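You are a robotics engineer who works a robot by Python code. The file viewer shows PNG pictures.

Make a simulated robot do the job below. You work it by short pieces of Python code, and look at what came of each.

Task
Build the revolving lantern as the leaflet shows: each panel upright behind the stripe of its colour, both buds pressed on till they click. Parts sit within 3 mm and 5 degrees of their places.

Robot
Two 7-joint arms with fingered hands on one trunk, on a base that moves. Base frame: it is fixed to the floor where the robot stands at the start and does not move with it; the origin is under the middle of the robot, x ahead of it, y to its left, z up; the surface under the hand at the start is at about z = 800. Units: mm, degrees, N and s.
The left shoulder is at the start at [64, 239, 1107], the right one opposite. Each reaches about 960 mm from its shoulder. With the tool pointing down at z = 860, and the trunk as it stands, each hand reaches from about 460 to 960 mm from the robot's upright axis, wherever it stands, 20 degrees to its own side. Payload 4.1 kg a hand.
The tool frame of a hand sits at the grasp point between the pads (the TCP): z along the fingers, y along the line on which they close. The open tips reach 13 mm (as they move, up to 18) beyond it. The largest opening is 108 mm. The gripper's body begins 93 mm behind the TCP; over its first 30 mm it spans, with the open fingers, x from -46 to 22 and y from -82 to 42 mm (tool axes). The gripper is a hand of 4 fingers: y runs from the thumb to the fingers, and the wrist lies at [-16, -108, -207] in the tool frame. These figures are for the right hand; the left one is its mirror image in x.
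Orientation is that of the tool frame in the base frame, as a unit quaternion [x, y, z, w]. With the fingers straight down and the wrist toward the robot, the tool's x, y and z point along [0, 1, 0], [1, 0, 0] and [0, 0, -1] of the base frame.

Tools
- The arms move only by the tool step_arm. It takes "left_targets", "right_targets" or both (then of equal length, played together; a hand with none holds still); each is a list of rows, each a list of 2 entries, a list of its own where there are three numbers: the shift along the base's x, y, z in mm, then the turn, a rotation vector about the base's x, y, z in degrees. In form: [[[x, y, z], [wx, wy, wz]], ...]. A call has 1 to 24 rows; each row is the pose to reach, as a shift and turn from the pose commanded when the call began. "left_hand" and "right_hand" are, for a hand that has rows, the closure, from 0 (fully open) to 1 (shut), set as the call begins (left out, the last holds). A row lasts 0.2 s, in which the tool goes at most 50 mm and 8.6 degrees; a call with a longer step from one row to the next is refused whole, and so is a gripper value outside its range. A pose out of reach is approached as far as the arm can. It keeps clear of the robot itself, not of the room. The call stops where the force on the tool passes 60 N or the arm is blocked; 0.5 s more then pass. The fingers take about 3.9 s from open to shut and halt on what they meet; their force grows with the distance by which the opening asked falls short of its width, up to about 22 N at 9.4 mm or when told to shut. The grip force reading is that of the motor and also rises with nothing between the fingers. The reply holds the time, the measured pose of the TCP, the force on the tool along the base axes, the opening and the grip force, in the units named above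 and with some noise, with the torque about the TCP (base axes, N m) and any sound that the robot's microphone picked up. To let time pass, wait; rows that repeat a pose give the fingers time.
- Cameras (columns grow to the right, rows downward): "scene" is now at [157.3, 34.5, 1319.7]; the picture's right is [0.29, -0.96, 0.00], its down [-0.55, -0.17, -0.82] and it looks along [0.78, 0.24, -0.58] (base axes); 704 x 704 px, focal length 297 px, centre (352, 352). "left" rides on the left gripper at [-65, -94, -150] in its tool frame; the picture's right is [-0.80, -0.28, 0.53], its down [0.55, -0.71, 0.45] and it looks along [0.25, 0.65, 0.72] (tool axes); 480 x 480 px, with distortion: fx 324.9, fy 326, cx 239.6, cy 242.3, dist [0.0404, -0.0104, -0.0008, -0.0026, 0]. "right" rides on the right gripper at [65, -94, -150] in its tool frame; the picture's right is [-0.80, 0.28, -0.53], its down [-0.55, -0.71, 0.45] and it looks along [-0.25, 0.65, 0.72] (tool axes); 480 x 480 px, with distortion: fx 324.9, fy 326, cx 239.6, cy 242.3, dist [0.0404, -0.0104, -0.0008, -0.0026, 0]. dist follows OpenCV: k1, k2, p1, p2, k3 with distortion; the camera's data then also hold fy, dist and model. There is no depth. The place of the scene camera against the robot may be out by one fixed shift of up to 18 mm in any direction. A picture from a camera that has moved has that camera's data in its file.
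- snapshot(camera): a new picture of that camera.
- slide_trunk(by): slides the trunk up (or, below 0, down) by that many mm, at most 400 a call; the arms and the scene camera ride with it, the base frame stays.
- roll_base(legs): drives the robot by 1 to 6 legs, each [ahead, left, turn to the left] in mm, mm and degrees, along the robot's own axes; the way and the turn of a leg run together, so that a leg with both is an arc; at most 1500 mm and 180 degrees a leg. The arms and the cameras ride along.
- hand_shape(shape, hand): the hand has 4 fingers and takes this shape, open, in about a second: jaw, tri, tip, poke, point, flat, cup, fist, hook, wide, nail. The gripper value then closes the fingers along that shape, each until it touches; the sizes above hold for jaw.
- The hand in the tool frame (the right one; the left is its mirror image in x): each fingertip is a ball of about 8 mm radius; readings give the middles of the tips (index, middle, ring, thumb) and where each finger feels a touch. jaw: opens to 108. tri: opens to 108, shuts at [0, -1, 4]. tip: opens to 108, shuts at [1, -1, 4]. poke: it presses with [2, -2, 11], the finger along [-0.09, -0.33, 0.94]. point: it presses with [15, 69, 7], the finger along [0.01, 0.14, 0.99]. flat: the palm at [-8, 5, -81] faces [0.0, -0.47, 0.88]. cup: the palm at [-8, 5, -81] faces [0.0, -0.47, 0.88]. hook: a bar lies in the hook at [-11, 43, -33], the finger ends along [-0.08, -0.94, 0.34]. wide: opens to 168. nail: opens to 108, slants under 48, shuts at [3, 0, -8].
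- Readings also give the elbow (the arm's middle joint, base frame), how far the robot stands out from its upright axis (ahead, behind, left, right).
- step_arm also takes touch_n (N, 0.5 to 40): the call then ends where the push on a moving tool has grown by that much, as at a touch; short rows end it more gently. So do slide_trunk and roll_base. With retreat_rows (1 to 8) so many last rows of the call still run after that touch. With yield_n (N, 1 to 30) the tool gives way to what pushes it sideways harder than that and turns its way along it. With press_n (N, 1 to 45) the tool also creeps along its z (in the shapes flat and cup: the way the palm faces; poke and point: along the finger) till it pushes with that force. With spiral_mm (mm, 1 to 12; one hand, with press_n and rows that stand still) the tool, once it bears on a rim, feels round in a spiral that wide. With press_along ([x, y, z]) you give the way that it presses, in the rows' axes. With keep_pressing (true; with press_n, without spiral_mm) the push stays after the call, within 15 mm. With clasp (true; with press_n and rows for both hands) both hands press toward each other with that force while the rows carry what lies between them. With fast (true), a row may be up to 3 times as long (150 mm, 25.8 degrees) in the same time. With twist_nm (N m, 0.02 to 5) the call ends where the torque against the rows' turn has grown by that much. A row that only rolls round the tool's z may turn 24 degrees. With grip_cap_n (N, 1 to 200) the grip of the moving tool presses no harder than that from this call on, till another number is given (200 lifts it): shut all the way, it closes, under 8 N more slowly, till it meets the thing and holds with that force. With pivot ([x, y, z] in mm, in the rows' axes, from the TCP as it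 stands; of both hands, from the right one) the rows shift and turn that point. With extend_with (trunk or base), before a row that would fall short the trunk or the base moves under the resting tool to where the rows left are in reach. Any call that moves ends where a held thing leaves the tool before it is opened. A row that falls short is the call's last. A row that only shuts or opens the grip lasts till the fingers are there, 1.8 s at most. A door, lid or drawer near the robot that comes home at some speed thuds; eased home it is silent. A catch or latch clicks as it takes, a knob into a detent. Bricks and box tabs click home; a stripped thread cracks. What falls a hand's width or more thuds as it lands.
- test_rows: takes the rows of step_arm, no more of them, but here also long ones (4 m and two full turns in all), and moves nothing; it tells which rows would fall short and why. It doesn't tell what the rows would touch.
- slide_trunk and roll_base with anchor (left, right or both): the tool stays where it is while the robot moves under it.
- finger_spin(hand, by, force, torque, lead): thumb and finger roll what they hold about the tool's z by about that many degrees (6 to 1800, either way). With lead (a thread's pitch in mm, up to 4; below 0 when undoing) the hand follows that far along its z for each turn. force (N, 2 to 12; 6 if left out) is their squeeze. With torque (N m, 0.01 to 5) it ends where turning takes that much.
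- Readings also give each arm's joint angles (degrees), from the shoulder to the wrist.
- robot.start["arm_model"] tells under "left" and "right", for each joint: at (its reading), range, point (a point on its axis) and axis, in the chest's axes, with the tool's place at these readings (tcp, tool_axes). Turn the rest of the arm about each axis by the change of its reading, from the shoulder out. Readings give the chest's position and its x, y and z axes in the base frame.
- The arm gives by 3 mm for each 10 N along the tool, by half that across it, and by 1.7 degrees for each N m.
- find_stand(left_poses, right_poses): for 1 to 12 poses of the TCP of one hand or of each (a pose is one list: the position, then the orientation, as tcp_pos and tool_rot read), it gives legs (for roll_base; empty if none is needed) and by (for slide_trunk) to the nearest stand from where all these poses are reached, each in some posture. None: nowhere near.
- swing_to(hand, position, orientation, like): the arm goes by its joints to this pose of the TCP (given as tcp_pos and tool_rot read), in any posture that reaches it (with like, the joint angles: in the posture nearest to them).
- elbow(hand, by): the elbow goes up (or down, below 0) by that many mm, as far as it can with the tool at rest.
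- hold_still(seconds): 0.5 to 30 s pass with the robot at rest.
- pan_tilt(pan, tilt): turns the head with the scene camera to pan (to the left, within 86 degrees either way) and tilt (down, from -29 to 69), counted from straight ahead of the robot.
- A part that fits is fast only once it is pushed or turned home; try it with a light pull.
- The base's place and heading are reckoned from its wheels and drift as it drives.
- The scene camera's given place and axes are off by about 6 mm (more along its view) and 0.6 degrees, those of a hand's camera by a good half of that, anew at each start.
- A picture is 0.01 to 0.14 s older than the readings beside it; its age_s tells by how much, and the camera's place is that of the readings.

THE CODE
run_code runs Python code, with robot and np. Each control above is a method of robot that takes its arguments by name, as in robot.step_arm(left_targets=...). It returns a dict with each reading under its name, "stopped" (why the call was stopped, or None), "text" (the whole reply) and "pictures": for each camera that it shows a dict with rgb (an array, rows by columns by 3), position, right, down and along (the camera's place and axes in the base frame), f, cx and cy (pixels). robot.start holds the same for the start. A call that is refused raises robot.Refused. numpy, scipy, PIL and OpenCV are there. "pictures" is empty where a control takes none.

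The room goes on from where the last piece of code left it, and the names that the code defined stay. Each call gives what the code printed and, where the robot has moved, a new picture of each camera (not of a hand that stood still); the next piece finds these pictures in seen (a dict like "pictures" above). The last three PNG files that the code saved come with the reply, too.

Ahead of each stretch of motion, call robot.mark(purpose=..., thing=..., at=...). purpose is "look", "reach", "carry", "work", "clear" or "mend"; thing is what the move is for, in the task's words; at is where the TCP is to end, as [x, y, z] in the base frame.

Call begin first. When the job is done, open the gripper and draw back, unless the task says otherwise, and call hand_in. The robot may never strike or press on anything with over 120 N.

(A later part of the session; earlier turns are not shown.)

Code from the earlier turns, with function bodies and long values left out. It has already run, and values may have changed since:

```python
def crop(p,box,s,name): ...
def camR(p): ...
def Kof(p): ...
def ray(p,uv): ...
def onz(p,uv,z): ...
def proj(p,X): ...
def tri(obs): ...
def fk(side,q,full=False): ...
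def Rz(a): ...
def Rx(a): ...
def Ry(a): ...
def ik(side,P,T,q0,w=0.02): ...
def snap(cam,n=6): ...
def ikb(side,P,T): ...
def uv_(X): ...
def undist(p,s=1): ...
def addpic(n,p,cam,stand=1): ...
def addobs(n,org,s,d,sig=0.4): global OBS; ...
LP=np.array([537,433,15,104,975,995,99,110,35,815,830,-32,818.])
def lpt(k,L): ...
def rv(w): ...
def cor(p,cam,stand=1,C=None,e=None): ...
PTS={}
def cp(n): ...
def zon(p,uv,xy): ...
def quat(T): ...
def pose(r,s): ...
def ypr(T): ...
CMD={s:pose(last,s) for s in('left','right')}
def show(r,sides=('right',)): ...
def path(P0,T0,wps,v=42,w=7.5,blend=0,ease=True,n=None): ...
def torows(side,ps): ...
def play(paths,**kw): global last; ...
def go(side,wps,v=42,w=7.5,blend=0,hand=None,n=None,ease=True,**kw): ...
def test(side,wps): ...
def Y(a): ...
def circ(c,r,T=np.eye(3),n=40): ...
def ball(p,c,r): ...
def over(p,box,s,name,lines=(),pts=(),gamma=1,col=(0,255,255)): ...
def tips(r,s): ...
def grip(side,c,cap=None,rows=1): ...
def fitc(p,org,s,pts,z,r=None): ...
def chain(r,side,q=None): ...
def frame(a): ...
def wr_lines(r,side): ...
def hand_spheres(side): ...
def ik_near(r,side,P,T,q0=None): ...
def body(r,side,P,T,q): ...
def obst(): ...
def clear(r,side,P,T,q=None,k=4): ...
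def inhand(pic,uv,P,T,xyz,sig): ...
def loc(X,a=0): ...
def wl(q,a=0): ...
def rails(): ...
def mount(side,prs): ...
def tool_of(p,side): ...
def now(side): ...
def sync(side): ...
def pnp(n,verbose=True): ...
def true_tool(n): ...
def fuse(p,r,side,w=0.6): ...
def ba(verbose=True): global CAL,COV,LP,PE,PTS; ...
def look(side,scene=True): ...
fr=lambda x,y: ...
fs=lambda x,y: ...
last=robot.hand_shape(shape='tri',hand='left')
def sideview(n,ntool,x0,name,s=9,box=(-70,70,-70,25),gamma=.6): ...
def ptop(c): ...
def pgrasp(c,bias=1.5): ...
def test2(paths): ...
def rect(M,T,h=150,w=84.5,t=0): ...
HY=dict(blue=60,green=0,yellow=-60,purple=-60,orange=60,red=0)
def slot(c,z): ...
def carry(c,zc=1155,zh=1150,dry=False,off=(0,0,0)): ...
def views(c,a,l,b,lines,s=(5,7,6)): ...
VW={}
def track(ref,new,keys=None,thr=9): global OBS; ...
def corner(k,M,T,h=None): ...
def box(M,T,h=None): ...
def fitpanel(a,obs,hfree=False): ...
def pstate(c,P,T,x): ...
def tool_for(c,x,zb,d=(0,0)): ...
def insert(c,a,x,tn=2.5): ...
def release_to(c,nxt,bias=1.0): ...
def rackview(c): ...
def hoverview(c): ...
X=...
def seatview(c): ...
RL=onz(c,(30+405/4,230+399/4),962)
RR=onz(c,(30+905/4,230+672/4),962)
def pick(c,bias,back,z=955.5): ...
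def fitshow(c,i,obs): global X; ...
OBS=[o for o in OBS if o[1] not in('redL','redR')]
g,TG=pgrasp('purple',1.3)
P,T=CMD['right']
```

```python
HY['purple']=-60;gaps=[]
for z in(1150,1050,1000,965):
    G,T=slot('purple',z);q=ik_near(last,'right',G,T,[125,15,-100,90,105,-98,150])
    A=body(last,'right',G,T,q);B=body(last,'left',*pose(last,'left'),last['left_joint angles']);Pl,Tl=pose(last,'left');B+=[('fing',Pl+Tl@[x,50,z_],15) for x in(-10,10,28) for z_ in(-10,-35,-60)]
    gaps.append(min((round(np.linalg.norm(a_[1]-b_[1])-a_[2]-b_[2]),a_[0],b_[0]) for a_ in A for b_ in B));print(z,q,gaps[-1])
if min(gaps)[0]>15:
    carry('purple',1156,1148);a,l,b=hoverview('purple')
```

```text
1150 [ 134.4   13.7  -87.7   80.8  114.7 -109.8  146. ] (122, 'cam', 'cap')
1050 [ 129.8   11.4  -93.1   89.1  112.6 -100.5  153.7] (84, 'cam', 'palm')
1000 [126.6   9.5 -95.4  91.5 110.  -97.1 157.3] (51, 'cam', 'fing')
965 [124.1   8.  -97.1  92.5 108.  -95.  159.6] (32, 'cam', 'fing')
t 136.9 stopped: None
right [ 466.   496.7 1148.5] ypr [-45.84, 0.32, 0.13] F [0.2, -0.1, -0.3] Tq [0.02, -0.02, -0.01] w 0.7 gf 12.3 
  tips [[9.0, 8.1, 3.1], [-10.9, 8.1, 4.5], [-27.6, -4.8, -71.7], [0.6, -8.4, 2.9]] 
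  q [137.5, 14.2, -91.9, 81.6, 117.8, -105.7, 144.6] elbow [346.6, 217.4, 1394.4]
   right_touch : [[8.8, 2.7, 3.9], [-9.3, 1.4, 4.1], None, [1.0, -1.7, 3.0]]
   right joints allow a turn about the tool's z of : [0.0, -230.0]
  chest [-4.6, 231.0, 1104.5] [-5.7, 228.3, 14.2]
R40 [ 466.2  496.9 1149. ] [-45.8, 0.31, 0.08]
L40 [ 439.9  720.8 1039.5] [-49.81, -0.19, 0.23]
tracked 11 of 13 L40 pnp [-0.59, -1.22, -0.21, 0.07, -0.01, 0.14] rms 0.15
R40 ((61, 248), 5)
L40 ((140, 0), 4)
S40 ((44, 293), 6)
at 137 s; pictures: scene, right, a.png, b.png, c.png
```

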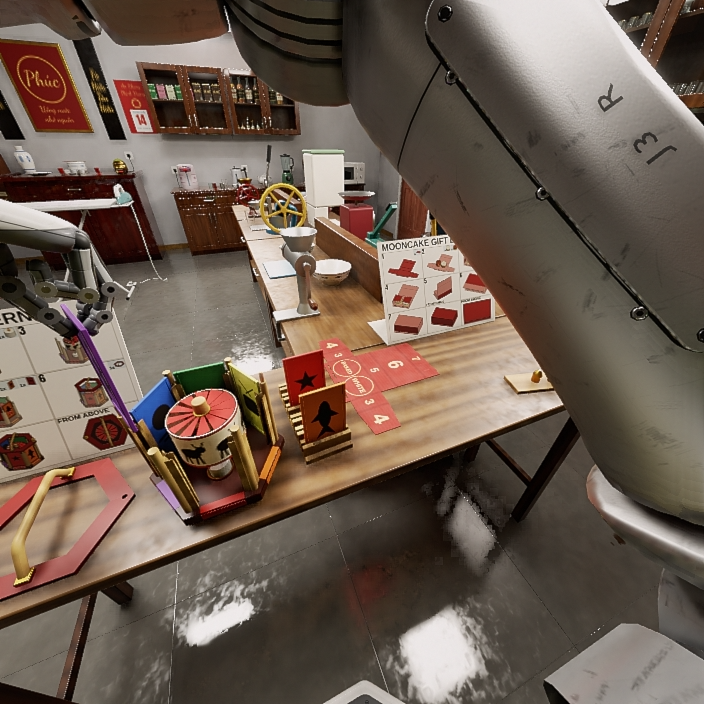

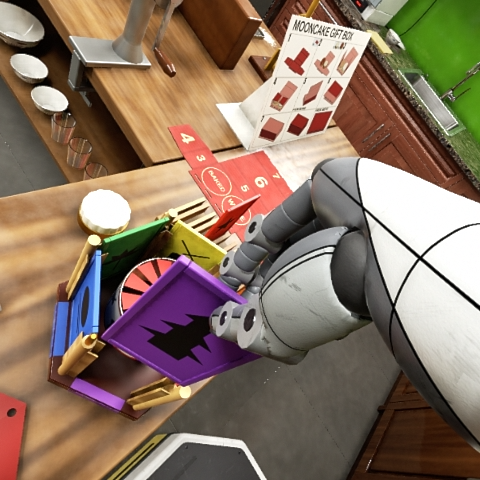

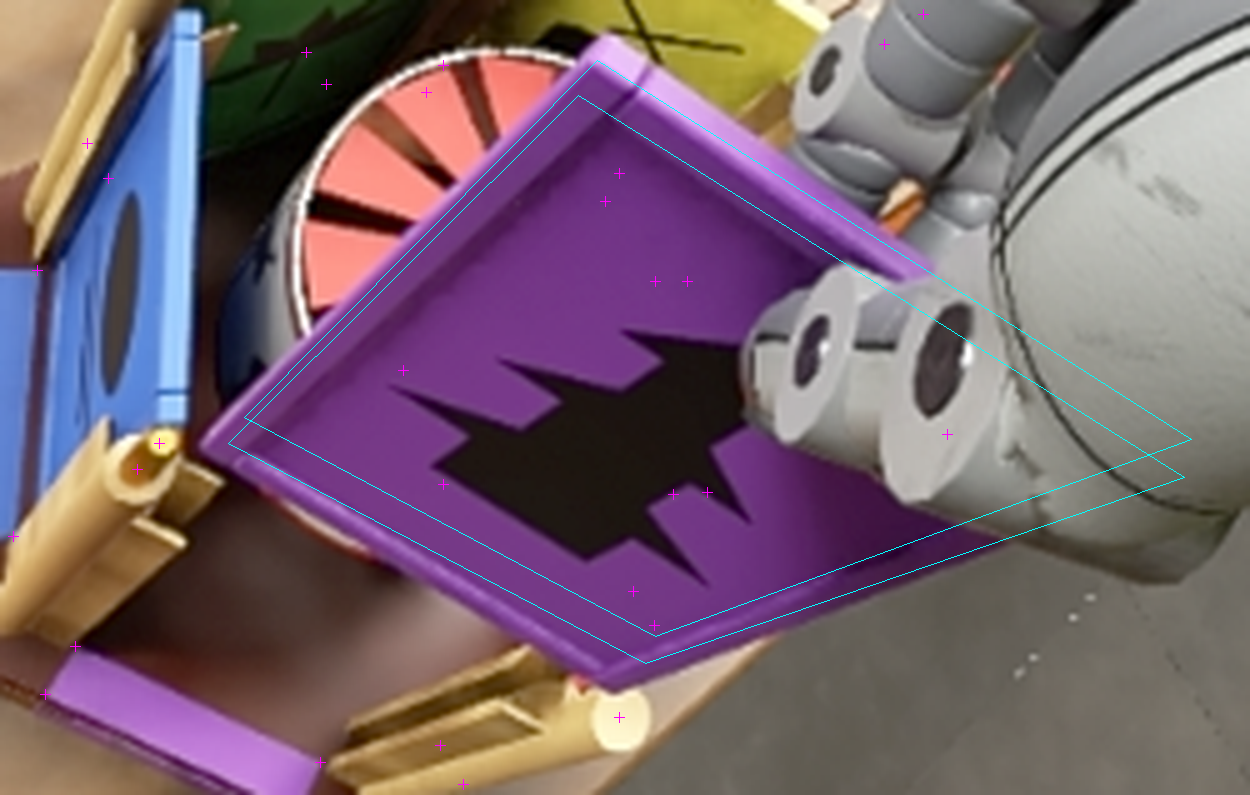

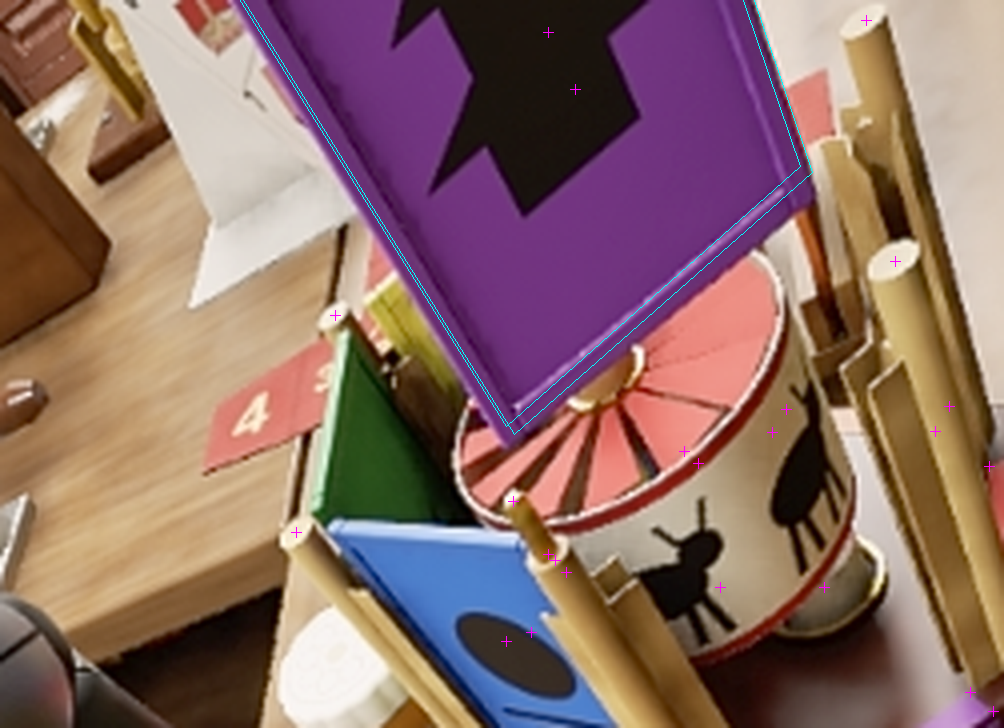

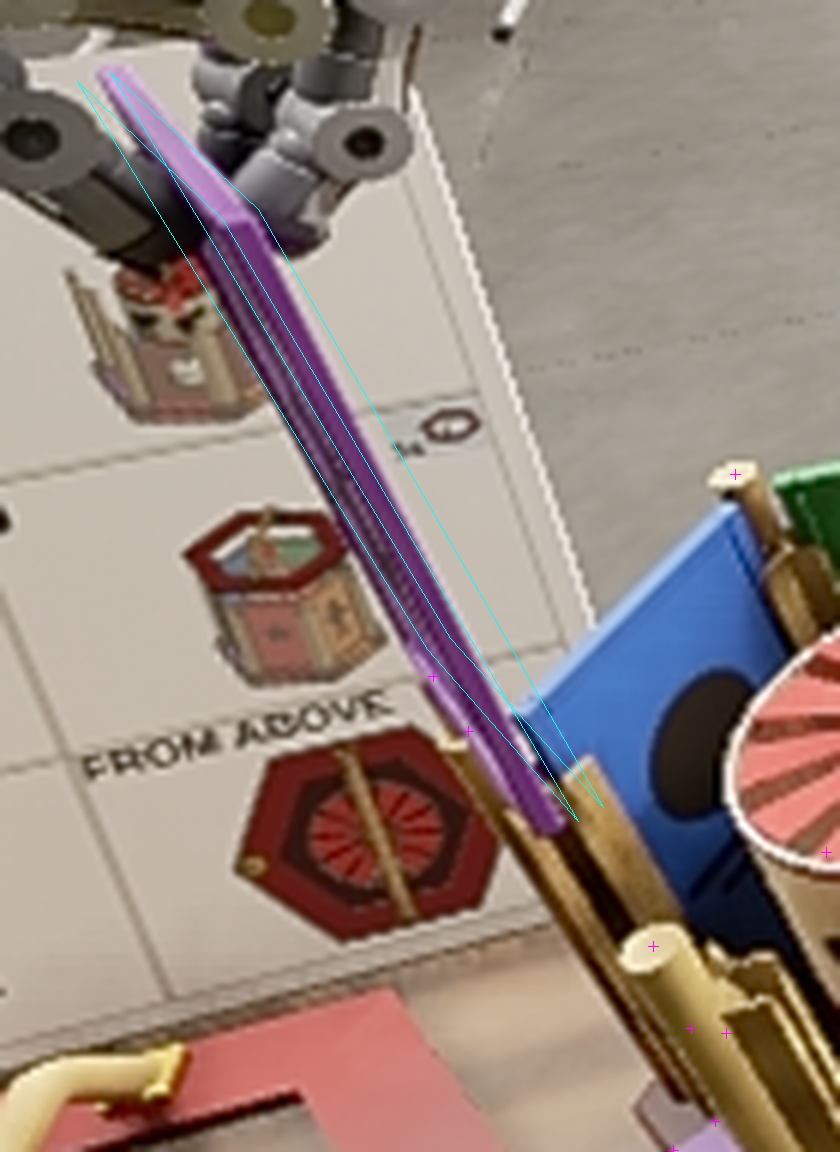

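```python
addobs('R40',*VW['R40'],{'P150':(621,719),'pegL':(163,441),'purple_i-':(77,647),'purple_o-':(47,695),'purple_i+':(321,764),'blue_i-':(40,270)});pnp('R40')
addobs('S40',*VW['S40'],{'P30':(733,475),'P150':(651,948)});pnp('S40')
fitshow('purple',40,{'R':{'+-b':(198,448),'--b':(611,693),'++t':(610,31),'+-t':(589,66)},'L':{'+-b':(505,449),'--b':(818,200)},'S':{'--b':(541,838),'-+b':(568,824),'-+t':(252,217),'--t':(219,231),'+0t':(107,66)}})
CMD['right']=true_tool('R40');test2({'right':[tool_for('purple',X,z) for z in(985,960,930,900,870,840,820)]})
```

```text
R40 pnp [-0.4, 0.36, -0.66, -0.04, -0.04, 0.16] rms 0.15
S40 pnp [0.14, -0.17, -0.02, -0.02, -0.0, -0.04] rms 0.02
R40 +-b [ 0.4 -0.2]; R40 --b [ 0.1 -0.3]; R40 ++t [-0.1  0.5]; R40 +-t [ 0.2 -0. ]; L40 +-b [0.2 0.3]; L40 --b [-0.6 -0.2]; S40 --b [-0.6 -0.2]; S40 -+b [-0.8 -0.1]; S40 -+t [0.3 0.2]; S40 --t [-0.3 -0.4]; S40 +0t [0.2 0.8]; 
in hand [0.54, 0.92, -7.84, 2.37, 1.13, 2.57, 148.55]
top [   1.6    0.8 1156.2] bottom [   4.9   -5.9 1007.9] rot [2.63, 1.2, 2.35]
R40 ((62, 242), 5)
L40 ((139, 0), 4)
S40 ((47, 292), 6)
every row is in reach
at 137 s; pictures: scene, a.png, b.png, c.png
```

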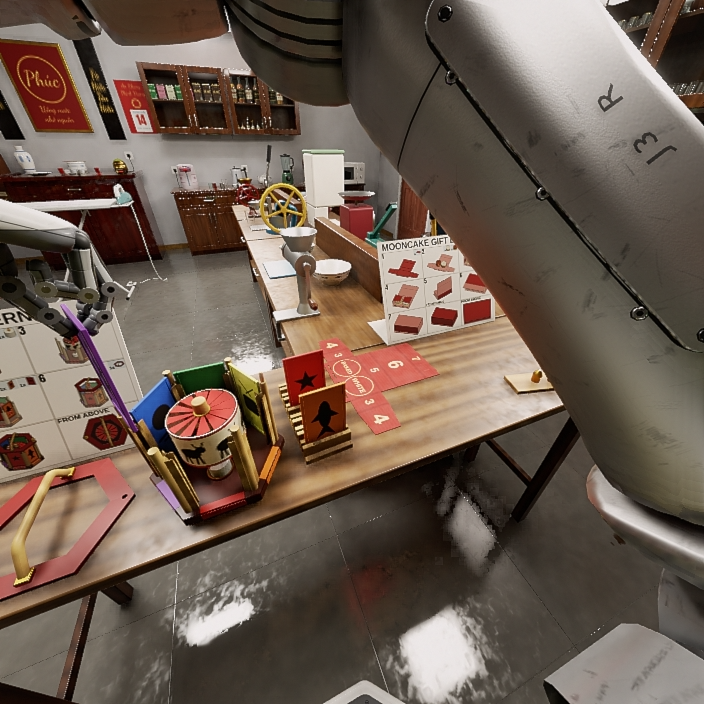

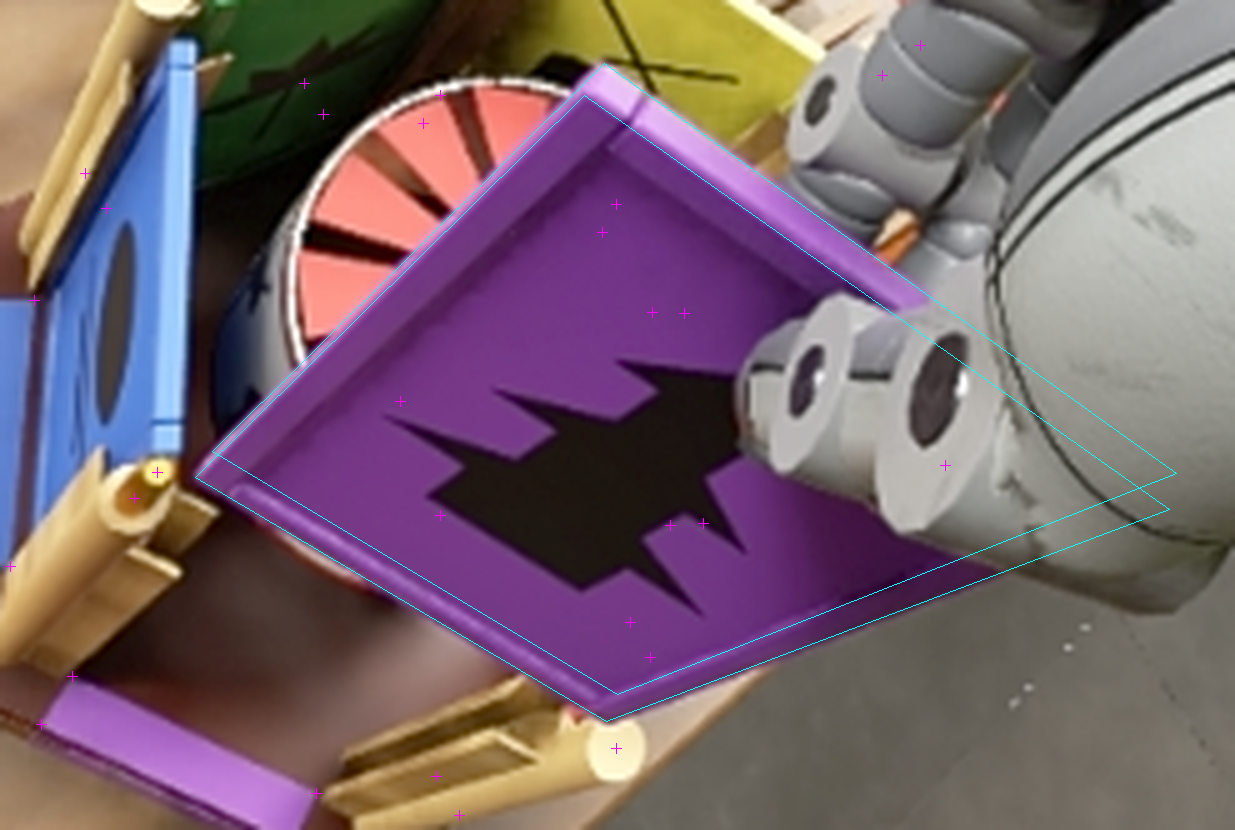

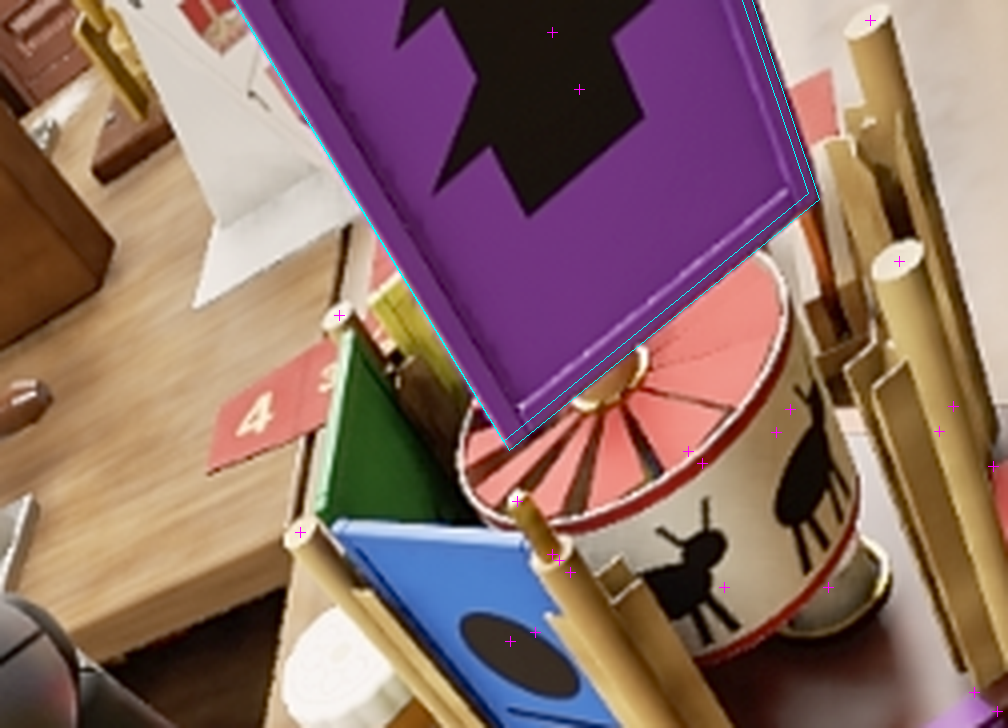

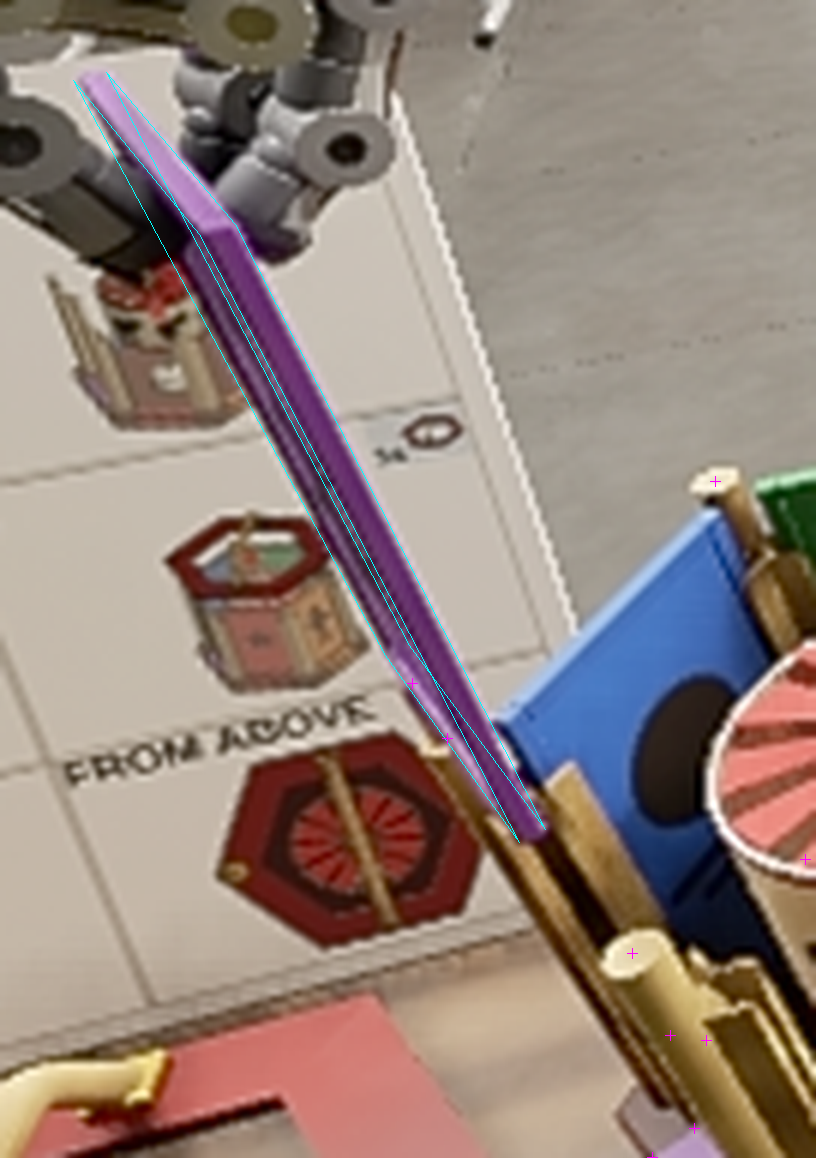

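```python
insert('purple','R40',X);a,l,b=seatview('purple')
```

```text
t 138.2 stopped: None
right [ 465.9  495.7 1099.4] ypr [-43.67, -2.53, -1.08] F [0.6, -0.1, -0.2] Tq [0.01, 0.04, 0.0] w 0.3 gf 11.7 
  tips [[9.0, 8.1, 3.1], [-10.9, 8.1, 4.5], [-27.6, -4.8, -71.7], [0.6, -8.4, 2.9]] 
  q [133.9, 12.4, -92.3, 86.2, 114.0, -104.5, 147.6] elbow [364.1, 223.5, 1373.0]
   right_touch : [[9.1, 3.2, 4.5], [-9.0, 2.4, 3.4], None, [0.6, -2.5, 3.8]]
   right joints allow a turn about the tool's z of : [0.0, -240.0]
  chest [-5.4, 232.0, 1106.7] [-5.7, 228.3, 14.2]
top [   0.6    1.3 1107.3] bottom [  0.8   1.8 958.7] rot [-0.18, 0.1, 0.4]
t 144.9 stopped: stopped in row 14 (right hand): the force on the tool changed by as much as was asked; the commanded pose now lies on the row's line, as far along as the tool got
right [464.4 496.6 965.5] ypr [-43.67, -2.53, -1.08] F [-0.4, -0.4, 1.0] Tq [0.02, 0.05, -0.02] w 0.3 gf 12.4 
  tips [[9.9, 8.1, 3.7], [-10.9, 8.1, 4.5], [-27.6, -4.8, -71.7], [1.0, -8.4, 4.6]] 
  q [125.6, 7.0, -98.5, 92.8, 108.0, -95.1, 157.6] elbow [388.3, 253.8, 1314.2]
   right_touch : [[10.1, 3.3, 4.4], [-9.5, 2.2, 3.7], None, [0.1, -2.8, 3.8]]
   right joints allow a turn about the tool's z of : [0.0, -130.0]
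   stopped in row 14 (right hand) : the force on the tool changed by as much as was asked; the commanded pose now lies on the row's line, as far along as the tool got
  chest [-5.4, 231.9, 1106.9] [-5.7, 228.3, 14.2]
top [  0.1  -0.4 973.4] bottom [  0.4   0.1 824.8] rot [-0.18, 0.1, 0.4]
R41 [464.5 496.4 965.6] [-43.68, -2.53, -1.12]
L41 [ 439.8  720.9 1039.4] [-49.81, -0.19, 0.23]
tracked 10 of 13 L41 pnp [0.5, -0.39, -0.47, 0.02, 0.02, -0.03] rms 0.07
R41 ((88, 243), 5)
L41 ((271, 60), 7)
S41 ((115, 404), 10)
at 145 s; pictures: scene, right, a.png, b.png, c.png
```

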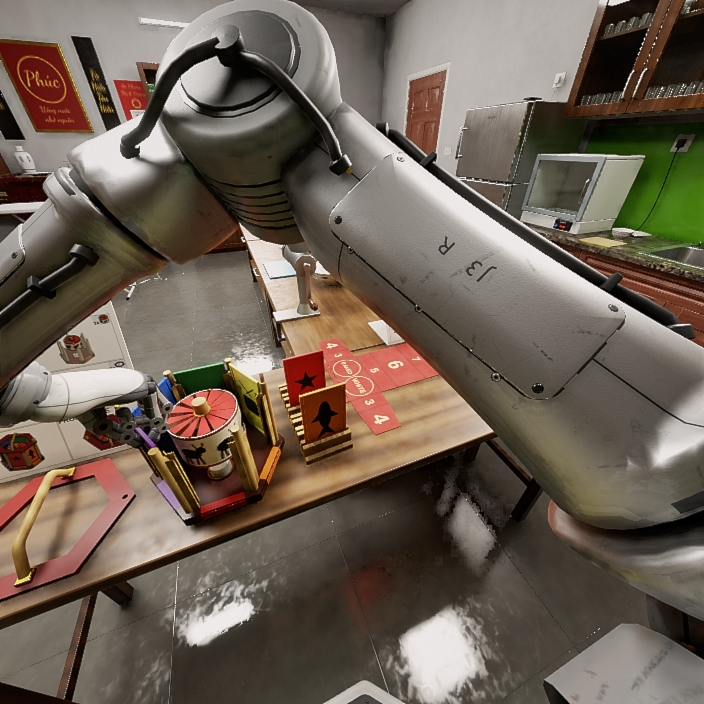

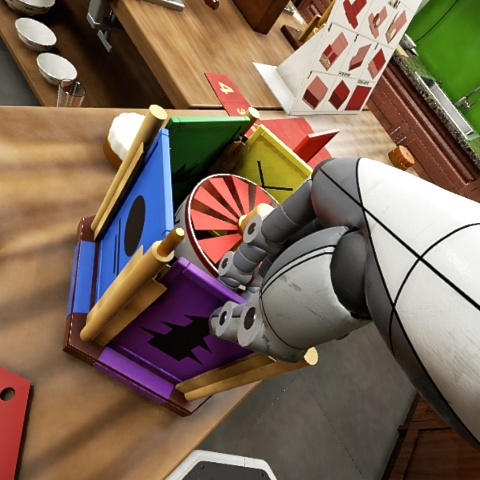

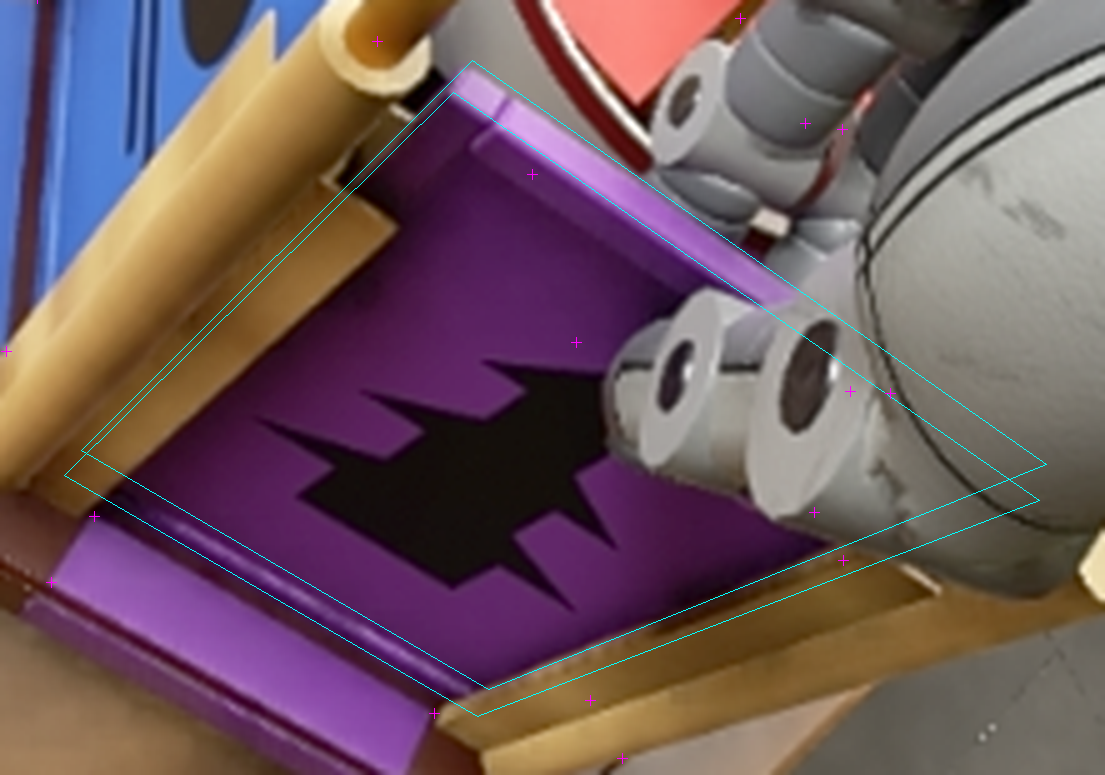

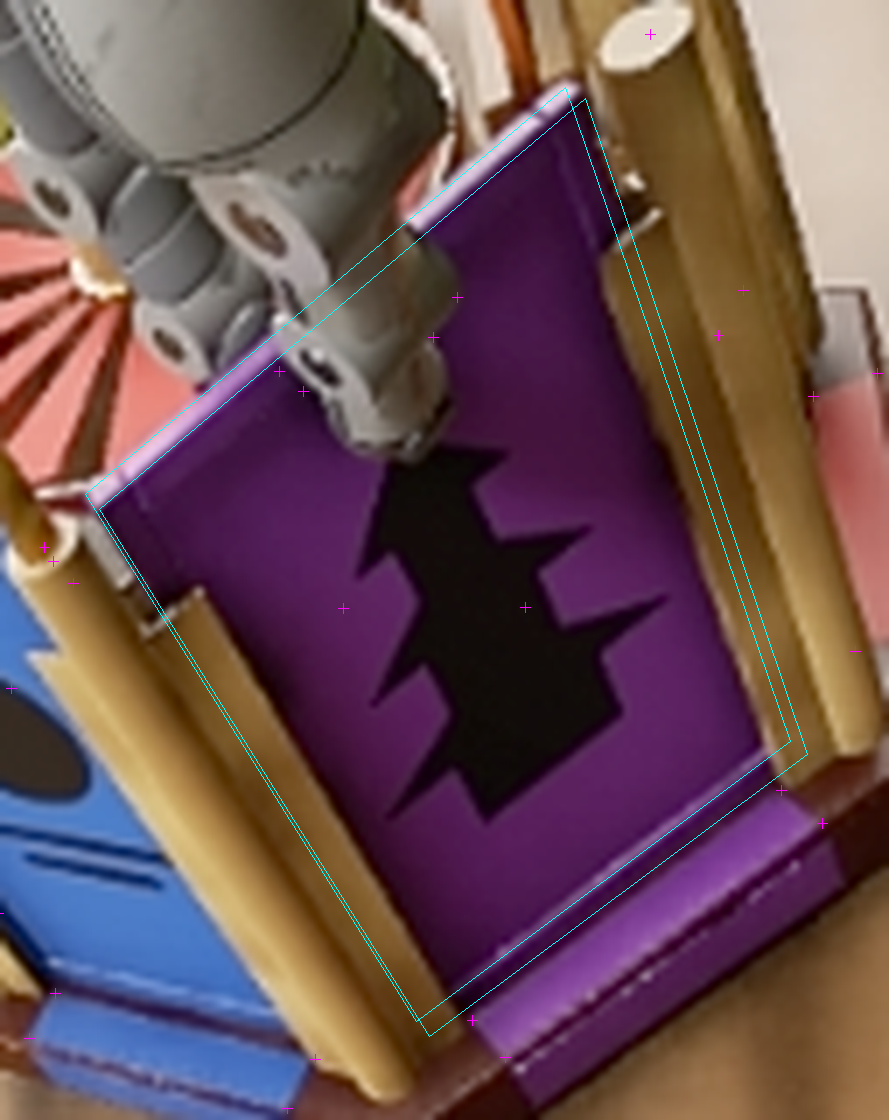

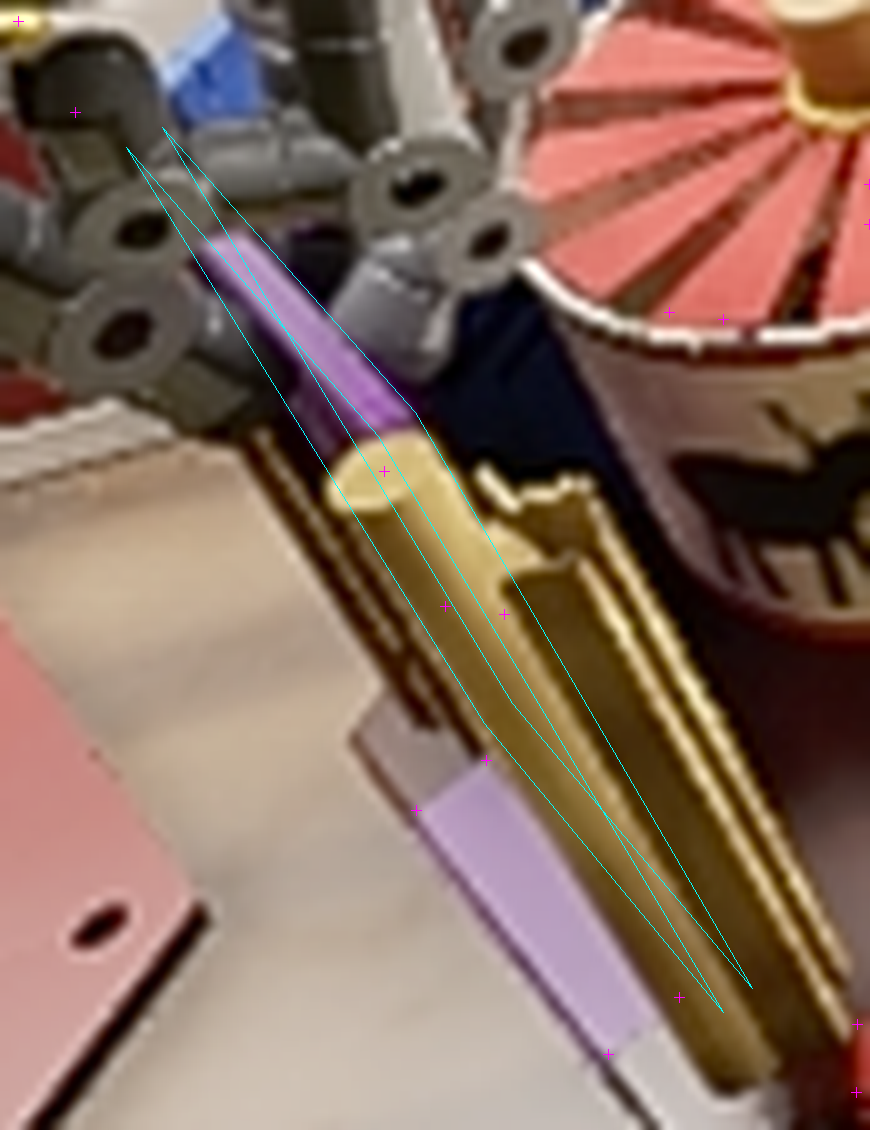

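```python
g,TG=pgrasp('orange',0);P,T=CMD['right']
tx=robot.test_rows(right_targets=torows('right',[(P+[0,0,65],T),(g+[0,0,70],TG),(g,TG),(g+[0,0,195],TG),slot('orange',1156),slot('orange',965)]))['text'].split('\n')[0];print(tx)
if tx.startswith('every'):
    release_to('purple','orange',0);a,l,b=rackview('orange')
```

```text
every row is in reach
t 146.3 stopped: None
right [464.4 496.7 965.2] ypr [-43.56, -2.53, -1.08] F [0.6, -1.2, 0.0] Tq [0.0, -0.02, 0.01] w 12.7 gf 0.2 
  tips [[9.5, 15.1, 4.0], [-10.8, 14.2, 4.9], [-27.6, -6.5, -61.9], [0.0, -16.4, 4.0]] 
  q [125.6, 7.0, -98.5, 92.8, 108.0, -95.1, 157.6] elbow [388.3, 253.8, 1314.2]
   left_mean force : [0.07, 0.02, 0.2]
   right_mean force : [-0.01, -0.13, 0.58]
   right joints allow a turn about the tool's z of : [0.0, -130.0]
  chest [-5.3, 232.0, 1106.9] [-5.7, 228.3, 14.2]
t 149.5 stopped: None
right [530.7 234.  985.4] ypr [16.67, -0.04, -0.25] F [1.0, 0.5, 0.0] Tq [0.0, 0.0, -0.04] w 12.7 gf 0.0 
  tips [[9.5, 15.1, 4.0], [-10.8, 14.2, 4.9], [-27.0, -6.7, -59.9], [0.0, -16.4, 4.0]] 
  q [112.0, 67.0, -105.9, 144.2, 58.0, -67.9, 107.0] elbow [435.5, -139.4, 1307.7]
   right joints allow a turn about the tool's z of : [130.0, -60.0]
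  chest [-6.5, 228.2, 1106.8] [-5.7, 228.3, 14.2]
R42 [530.8 234.  985.4] [16.68, -0.02, -0.21]
L42 [ 439.7  720.7 1039.6] [-49.81, -0.21, 0.3]
tracked 9 of 13 L42 pnp [-0.63, -1.02, -0.17, 0.03, 0.03, 0.13] rms 0.13
at 150 s; pictures: scene, right, a.png, b.png
```

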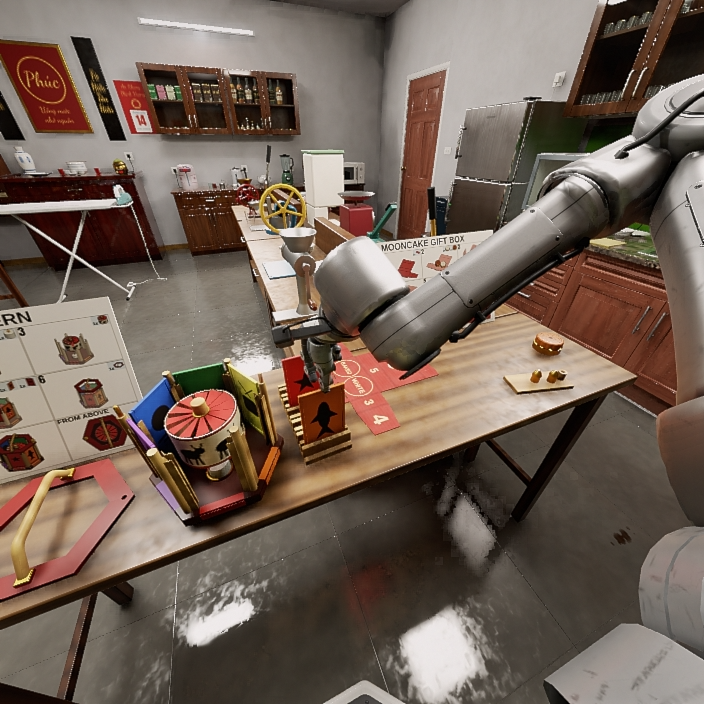

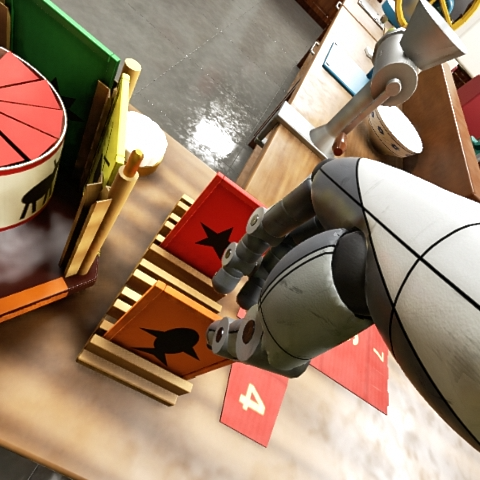

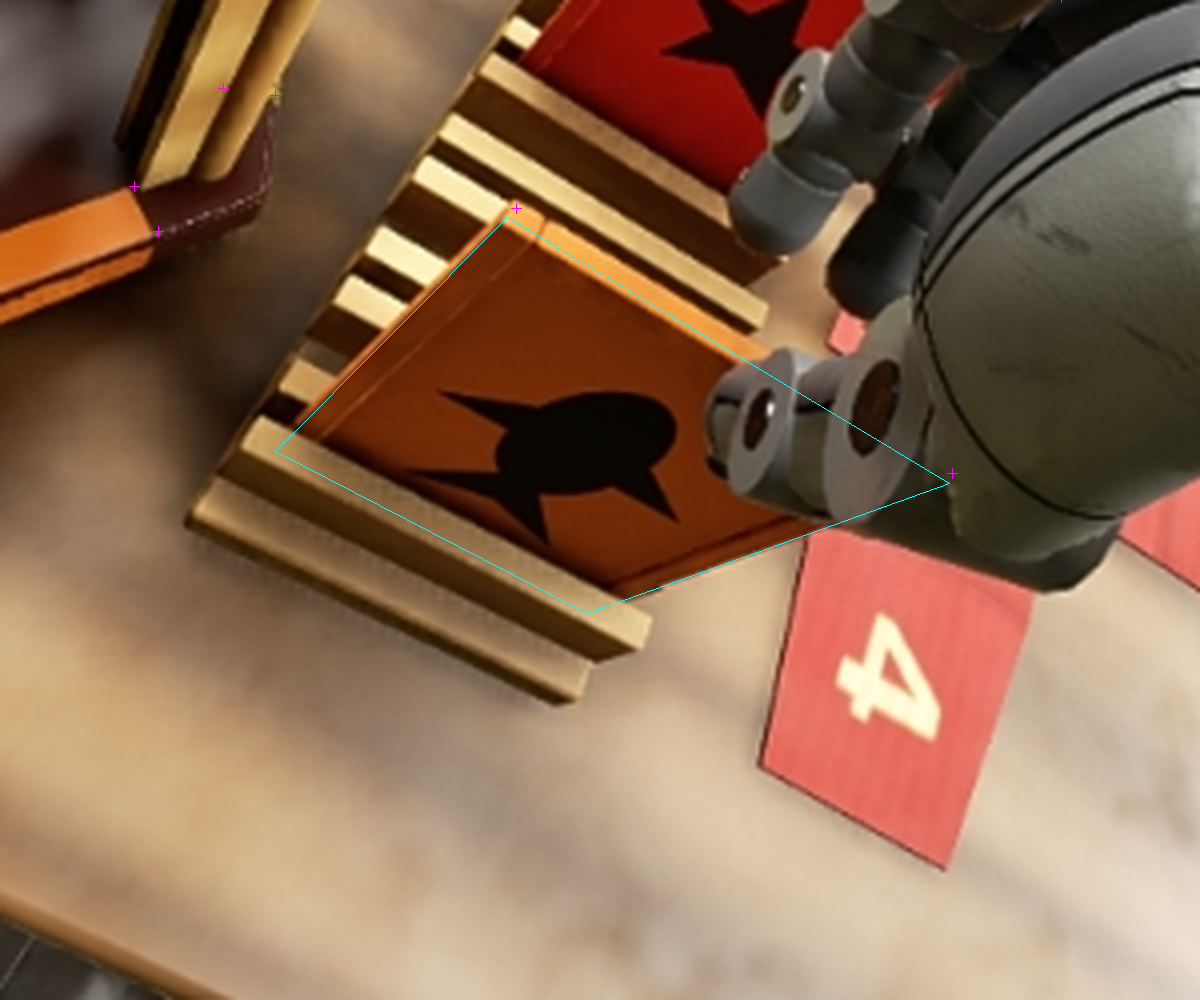

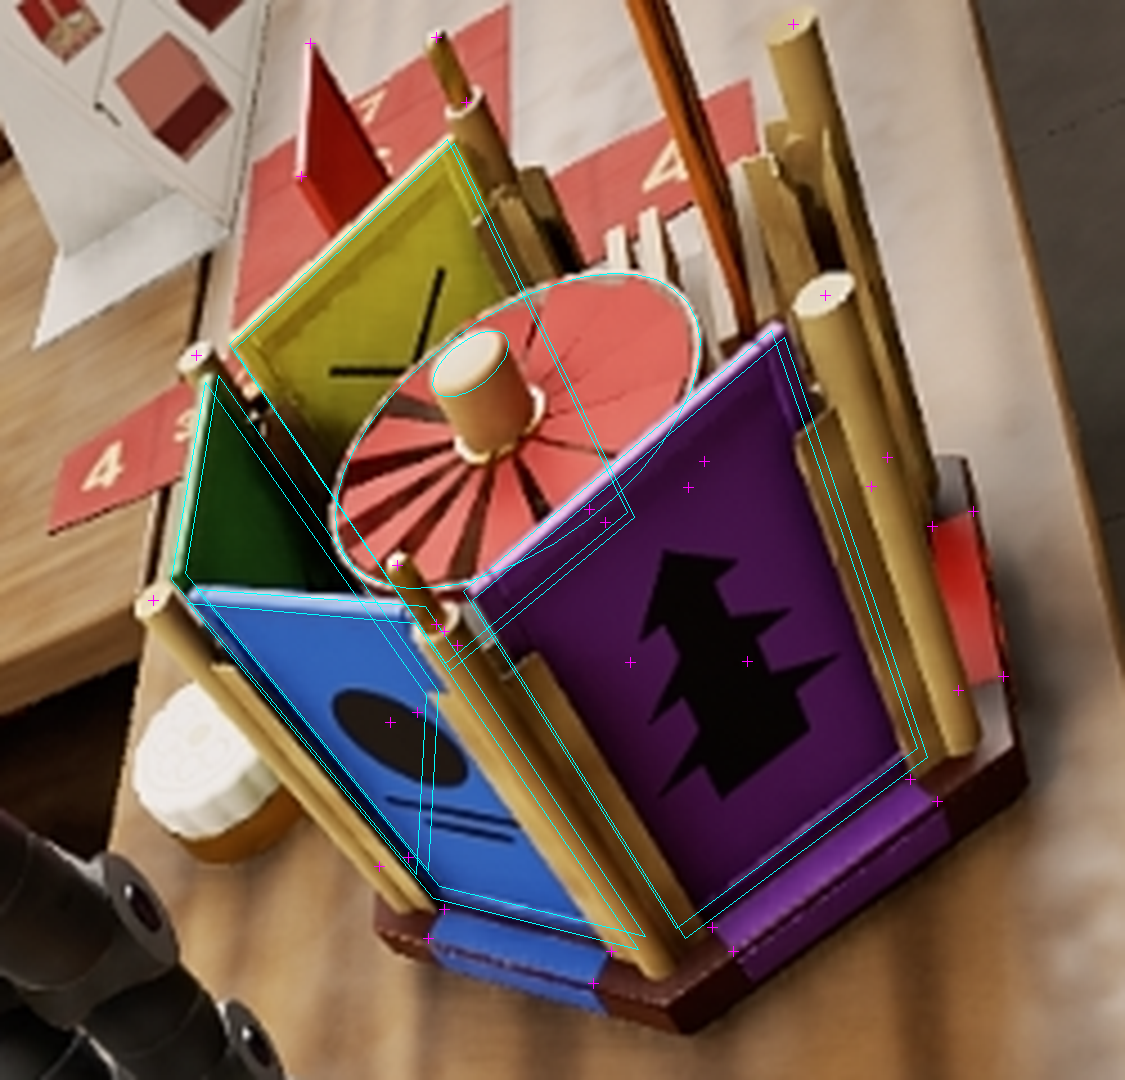

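```python
import inspect
robot.mark(purpose="reach",thing="the orange panel",at=[531.5,234,954.5])
if pick('orange',0.3,0,954.5):
    carry('orange',1156,1148); a,l,b=hoverview('orange'); print(a,l,b,VW)
```

```text
t 150.6 stopped: None
right [534.9 234.4 954.8] ypr [17.15, 0.0, 0.0] F [-1.1, -0.8, 0.7] Tq [0.0, -0.03, 0.04] w 12.7 gf 0.0 
  tips [[9.5, 15.1, 4.0], [-10.8, 14.2, 4.9], [-27.0, -6.7, -59.9], [0.0, -16.4, 4.0]] 
  q [108.4, 65.7, -108.2, 143.9, 51.6, -67.1, 109.2] elbow [448.2, -133.1, 1286.0]
   right joints allow a turn about the tool's z of : [80.0, -50.0]
  chest [-5.5, 228.9, 1105.7] [-5.7, 228.3, 14.2]
t 152.3 stopped: None
right [535.1 233.6 953.9] ypr [17.15, -0.09, 0.07] F [0.0, 0.1, -0.8] Tq [0.03, 0.0, 0.02] w 0.1 gf 12.1 
  tips [[9.1, 7.4, 4.7], [-10.3, 7.4, 4.4], [-26.8, -5.5, -69.3], [0.6, -8.9, 2.6]] 
  q [108.2, 65.8, -108.3, 144.1, 51.4, -67.1, 109.3] elbow [446.1, -135.2, 1286.1]
   left_mean force : [0.08, 0.09, -0.02]
   right_mean force : [0.04, 0.16, 0.4]
   right_touch : [[9.6, 2.5, 4.1], [-10.2, 1.9, 3.7], None, [0.9, -3.2, 3.4]]
   right joints allow a turn about the tool's z of : [80.0, -50.0]
  chest [-5.5, 229.0, 1105.7] [-5.7, 228.3, 14.2]
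held True
R43 [534.7 233.9 953.7] [17.17, -0.12, 0.08]
t 156.2 stopped: None
right [ 501.2  354.3 1149.5] ypr [74.26, 0.2, -0.26] F [-0.4, 0.0, -0.7] Tq [-0.01, -0.01, 0.0] w 0.1 gf 12.0 
  tips [[10.0, 7.9, 5.3], [-8.8, 7.2, 3.3], [-27.3, -4.5, -71.1], [0.6, -8.9, 2.6]] 
  q [119.6, 61.5, -83.2, 120.9, 108.7, -50.8, 28.0] elbow [425.8, -96.1, 1354.6]
   right_touch : [[10.2, 2.0, 3.9], [-8.7, 1.2, 3.9], None, [1.3, -2.9, 4.2]]
   right joints allow a turn about the tool's z of : [180.0, -180.0]
  chest [-4.4, 229.1, 1106.1] [-5.7, 228.3, 14.2]
R44 [ 501.4  354.2 1149.9] [74.22, 0.16, -0.24]
L44 [ 439.7  720.7 1039.7] [-49.81, -0.21, 0.3]
tracked 9 of 13 L44 pnp [-0.05, -0.66, -0.31, 0.01, 0.05, 0.07] rms 0.12
R44 ((59, 248), 4)
L44 ((185, 0), 6)
S44 ((183, 270), 6)
R44 L44 S44 {'R27': ((58, 247), 4), 'L27': ((75, 0), 5), 'S27': ((46, 260), 6), 'R28': ((90, 248), 5), 'L28': ((209, 118), 9), 'S28': ((115, 362), 10), 'R32': ((61, 245), 5), 'L32': ((92, 0), 7), 'S32': ((119, 262), 8), 'R33': ((87, 246), 5), 'L33': ((205, 70), 9), 'S33': ((157, 348), 10), 'R36': ((60, 248), 4), 'L36': ((112, 0), 6), 'S36': ((186, 256), 7), 'R37': ((87, 242), 5), 'L37': ((218, 18), 8), 'S37': ((215, 351), 10), 'R40': ((61, 248), 5), 'L40': ((140, 0), 4), 'S40': ((44, 293), 6), 'R41': ((88, 243), 5), 'L41': ((271, 60), 7), 'S41': ((115, 404), 10), 'R44': ((59, 248), 4), 'L44': ((185, 0), 6), 'S44': ((183, 270), 6)}
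at 156 s; pictures: scene, right, a.png, b.png, c.png
```

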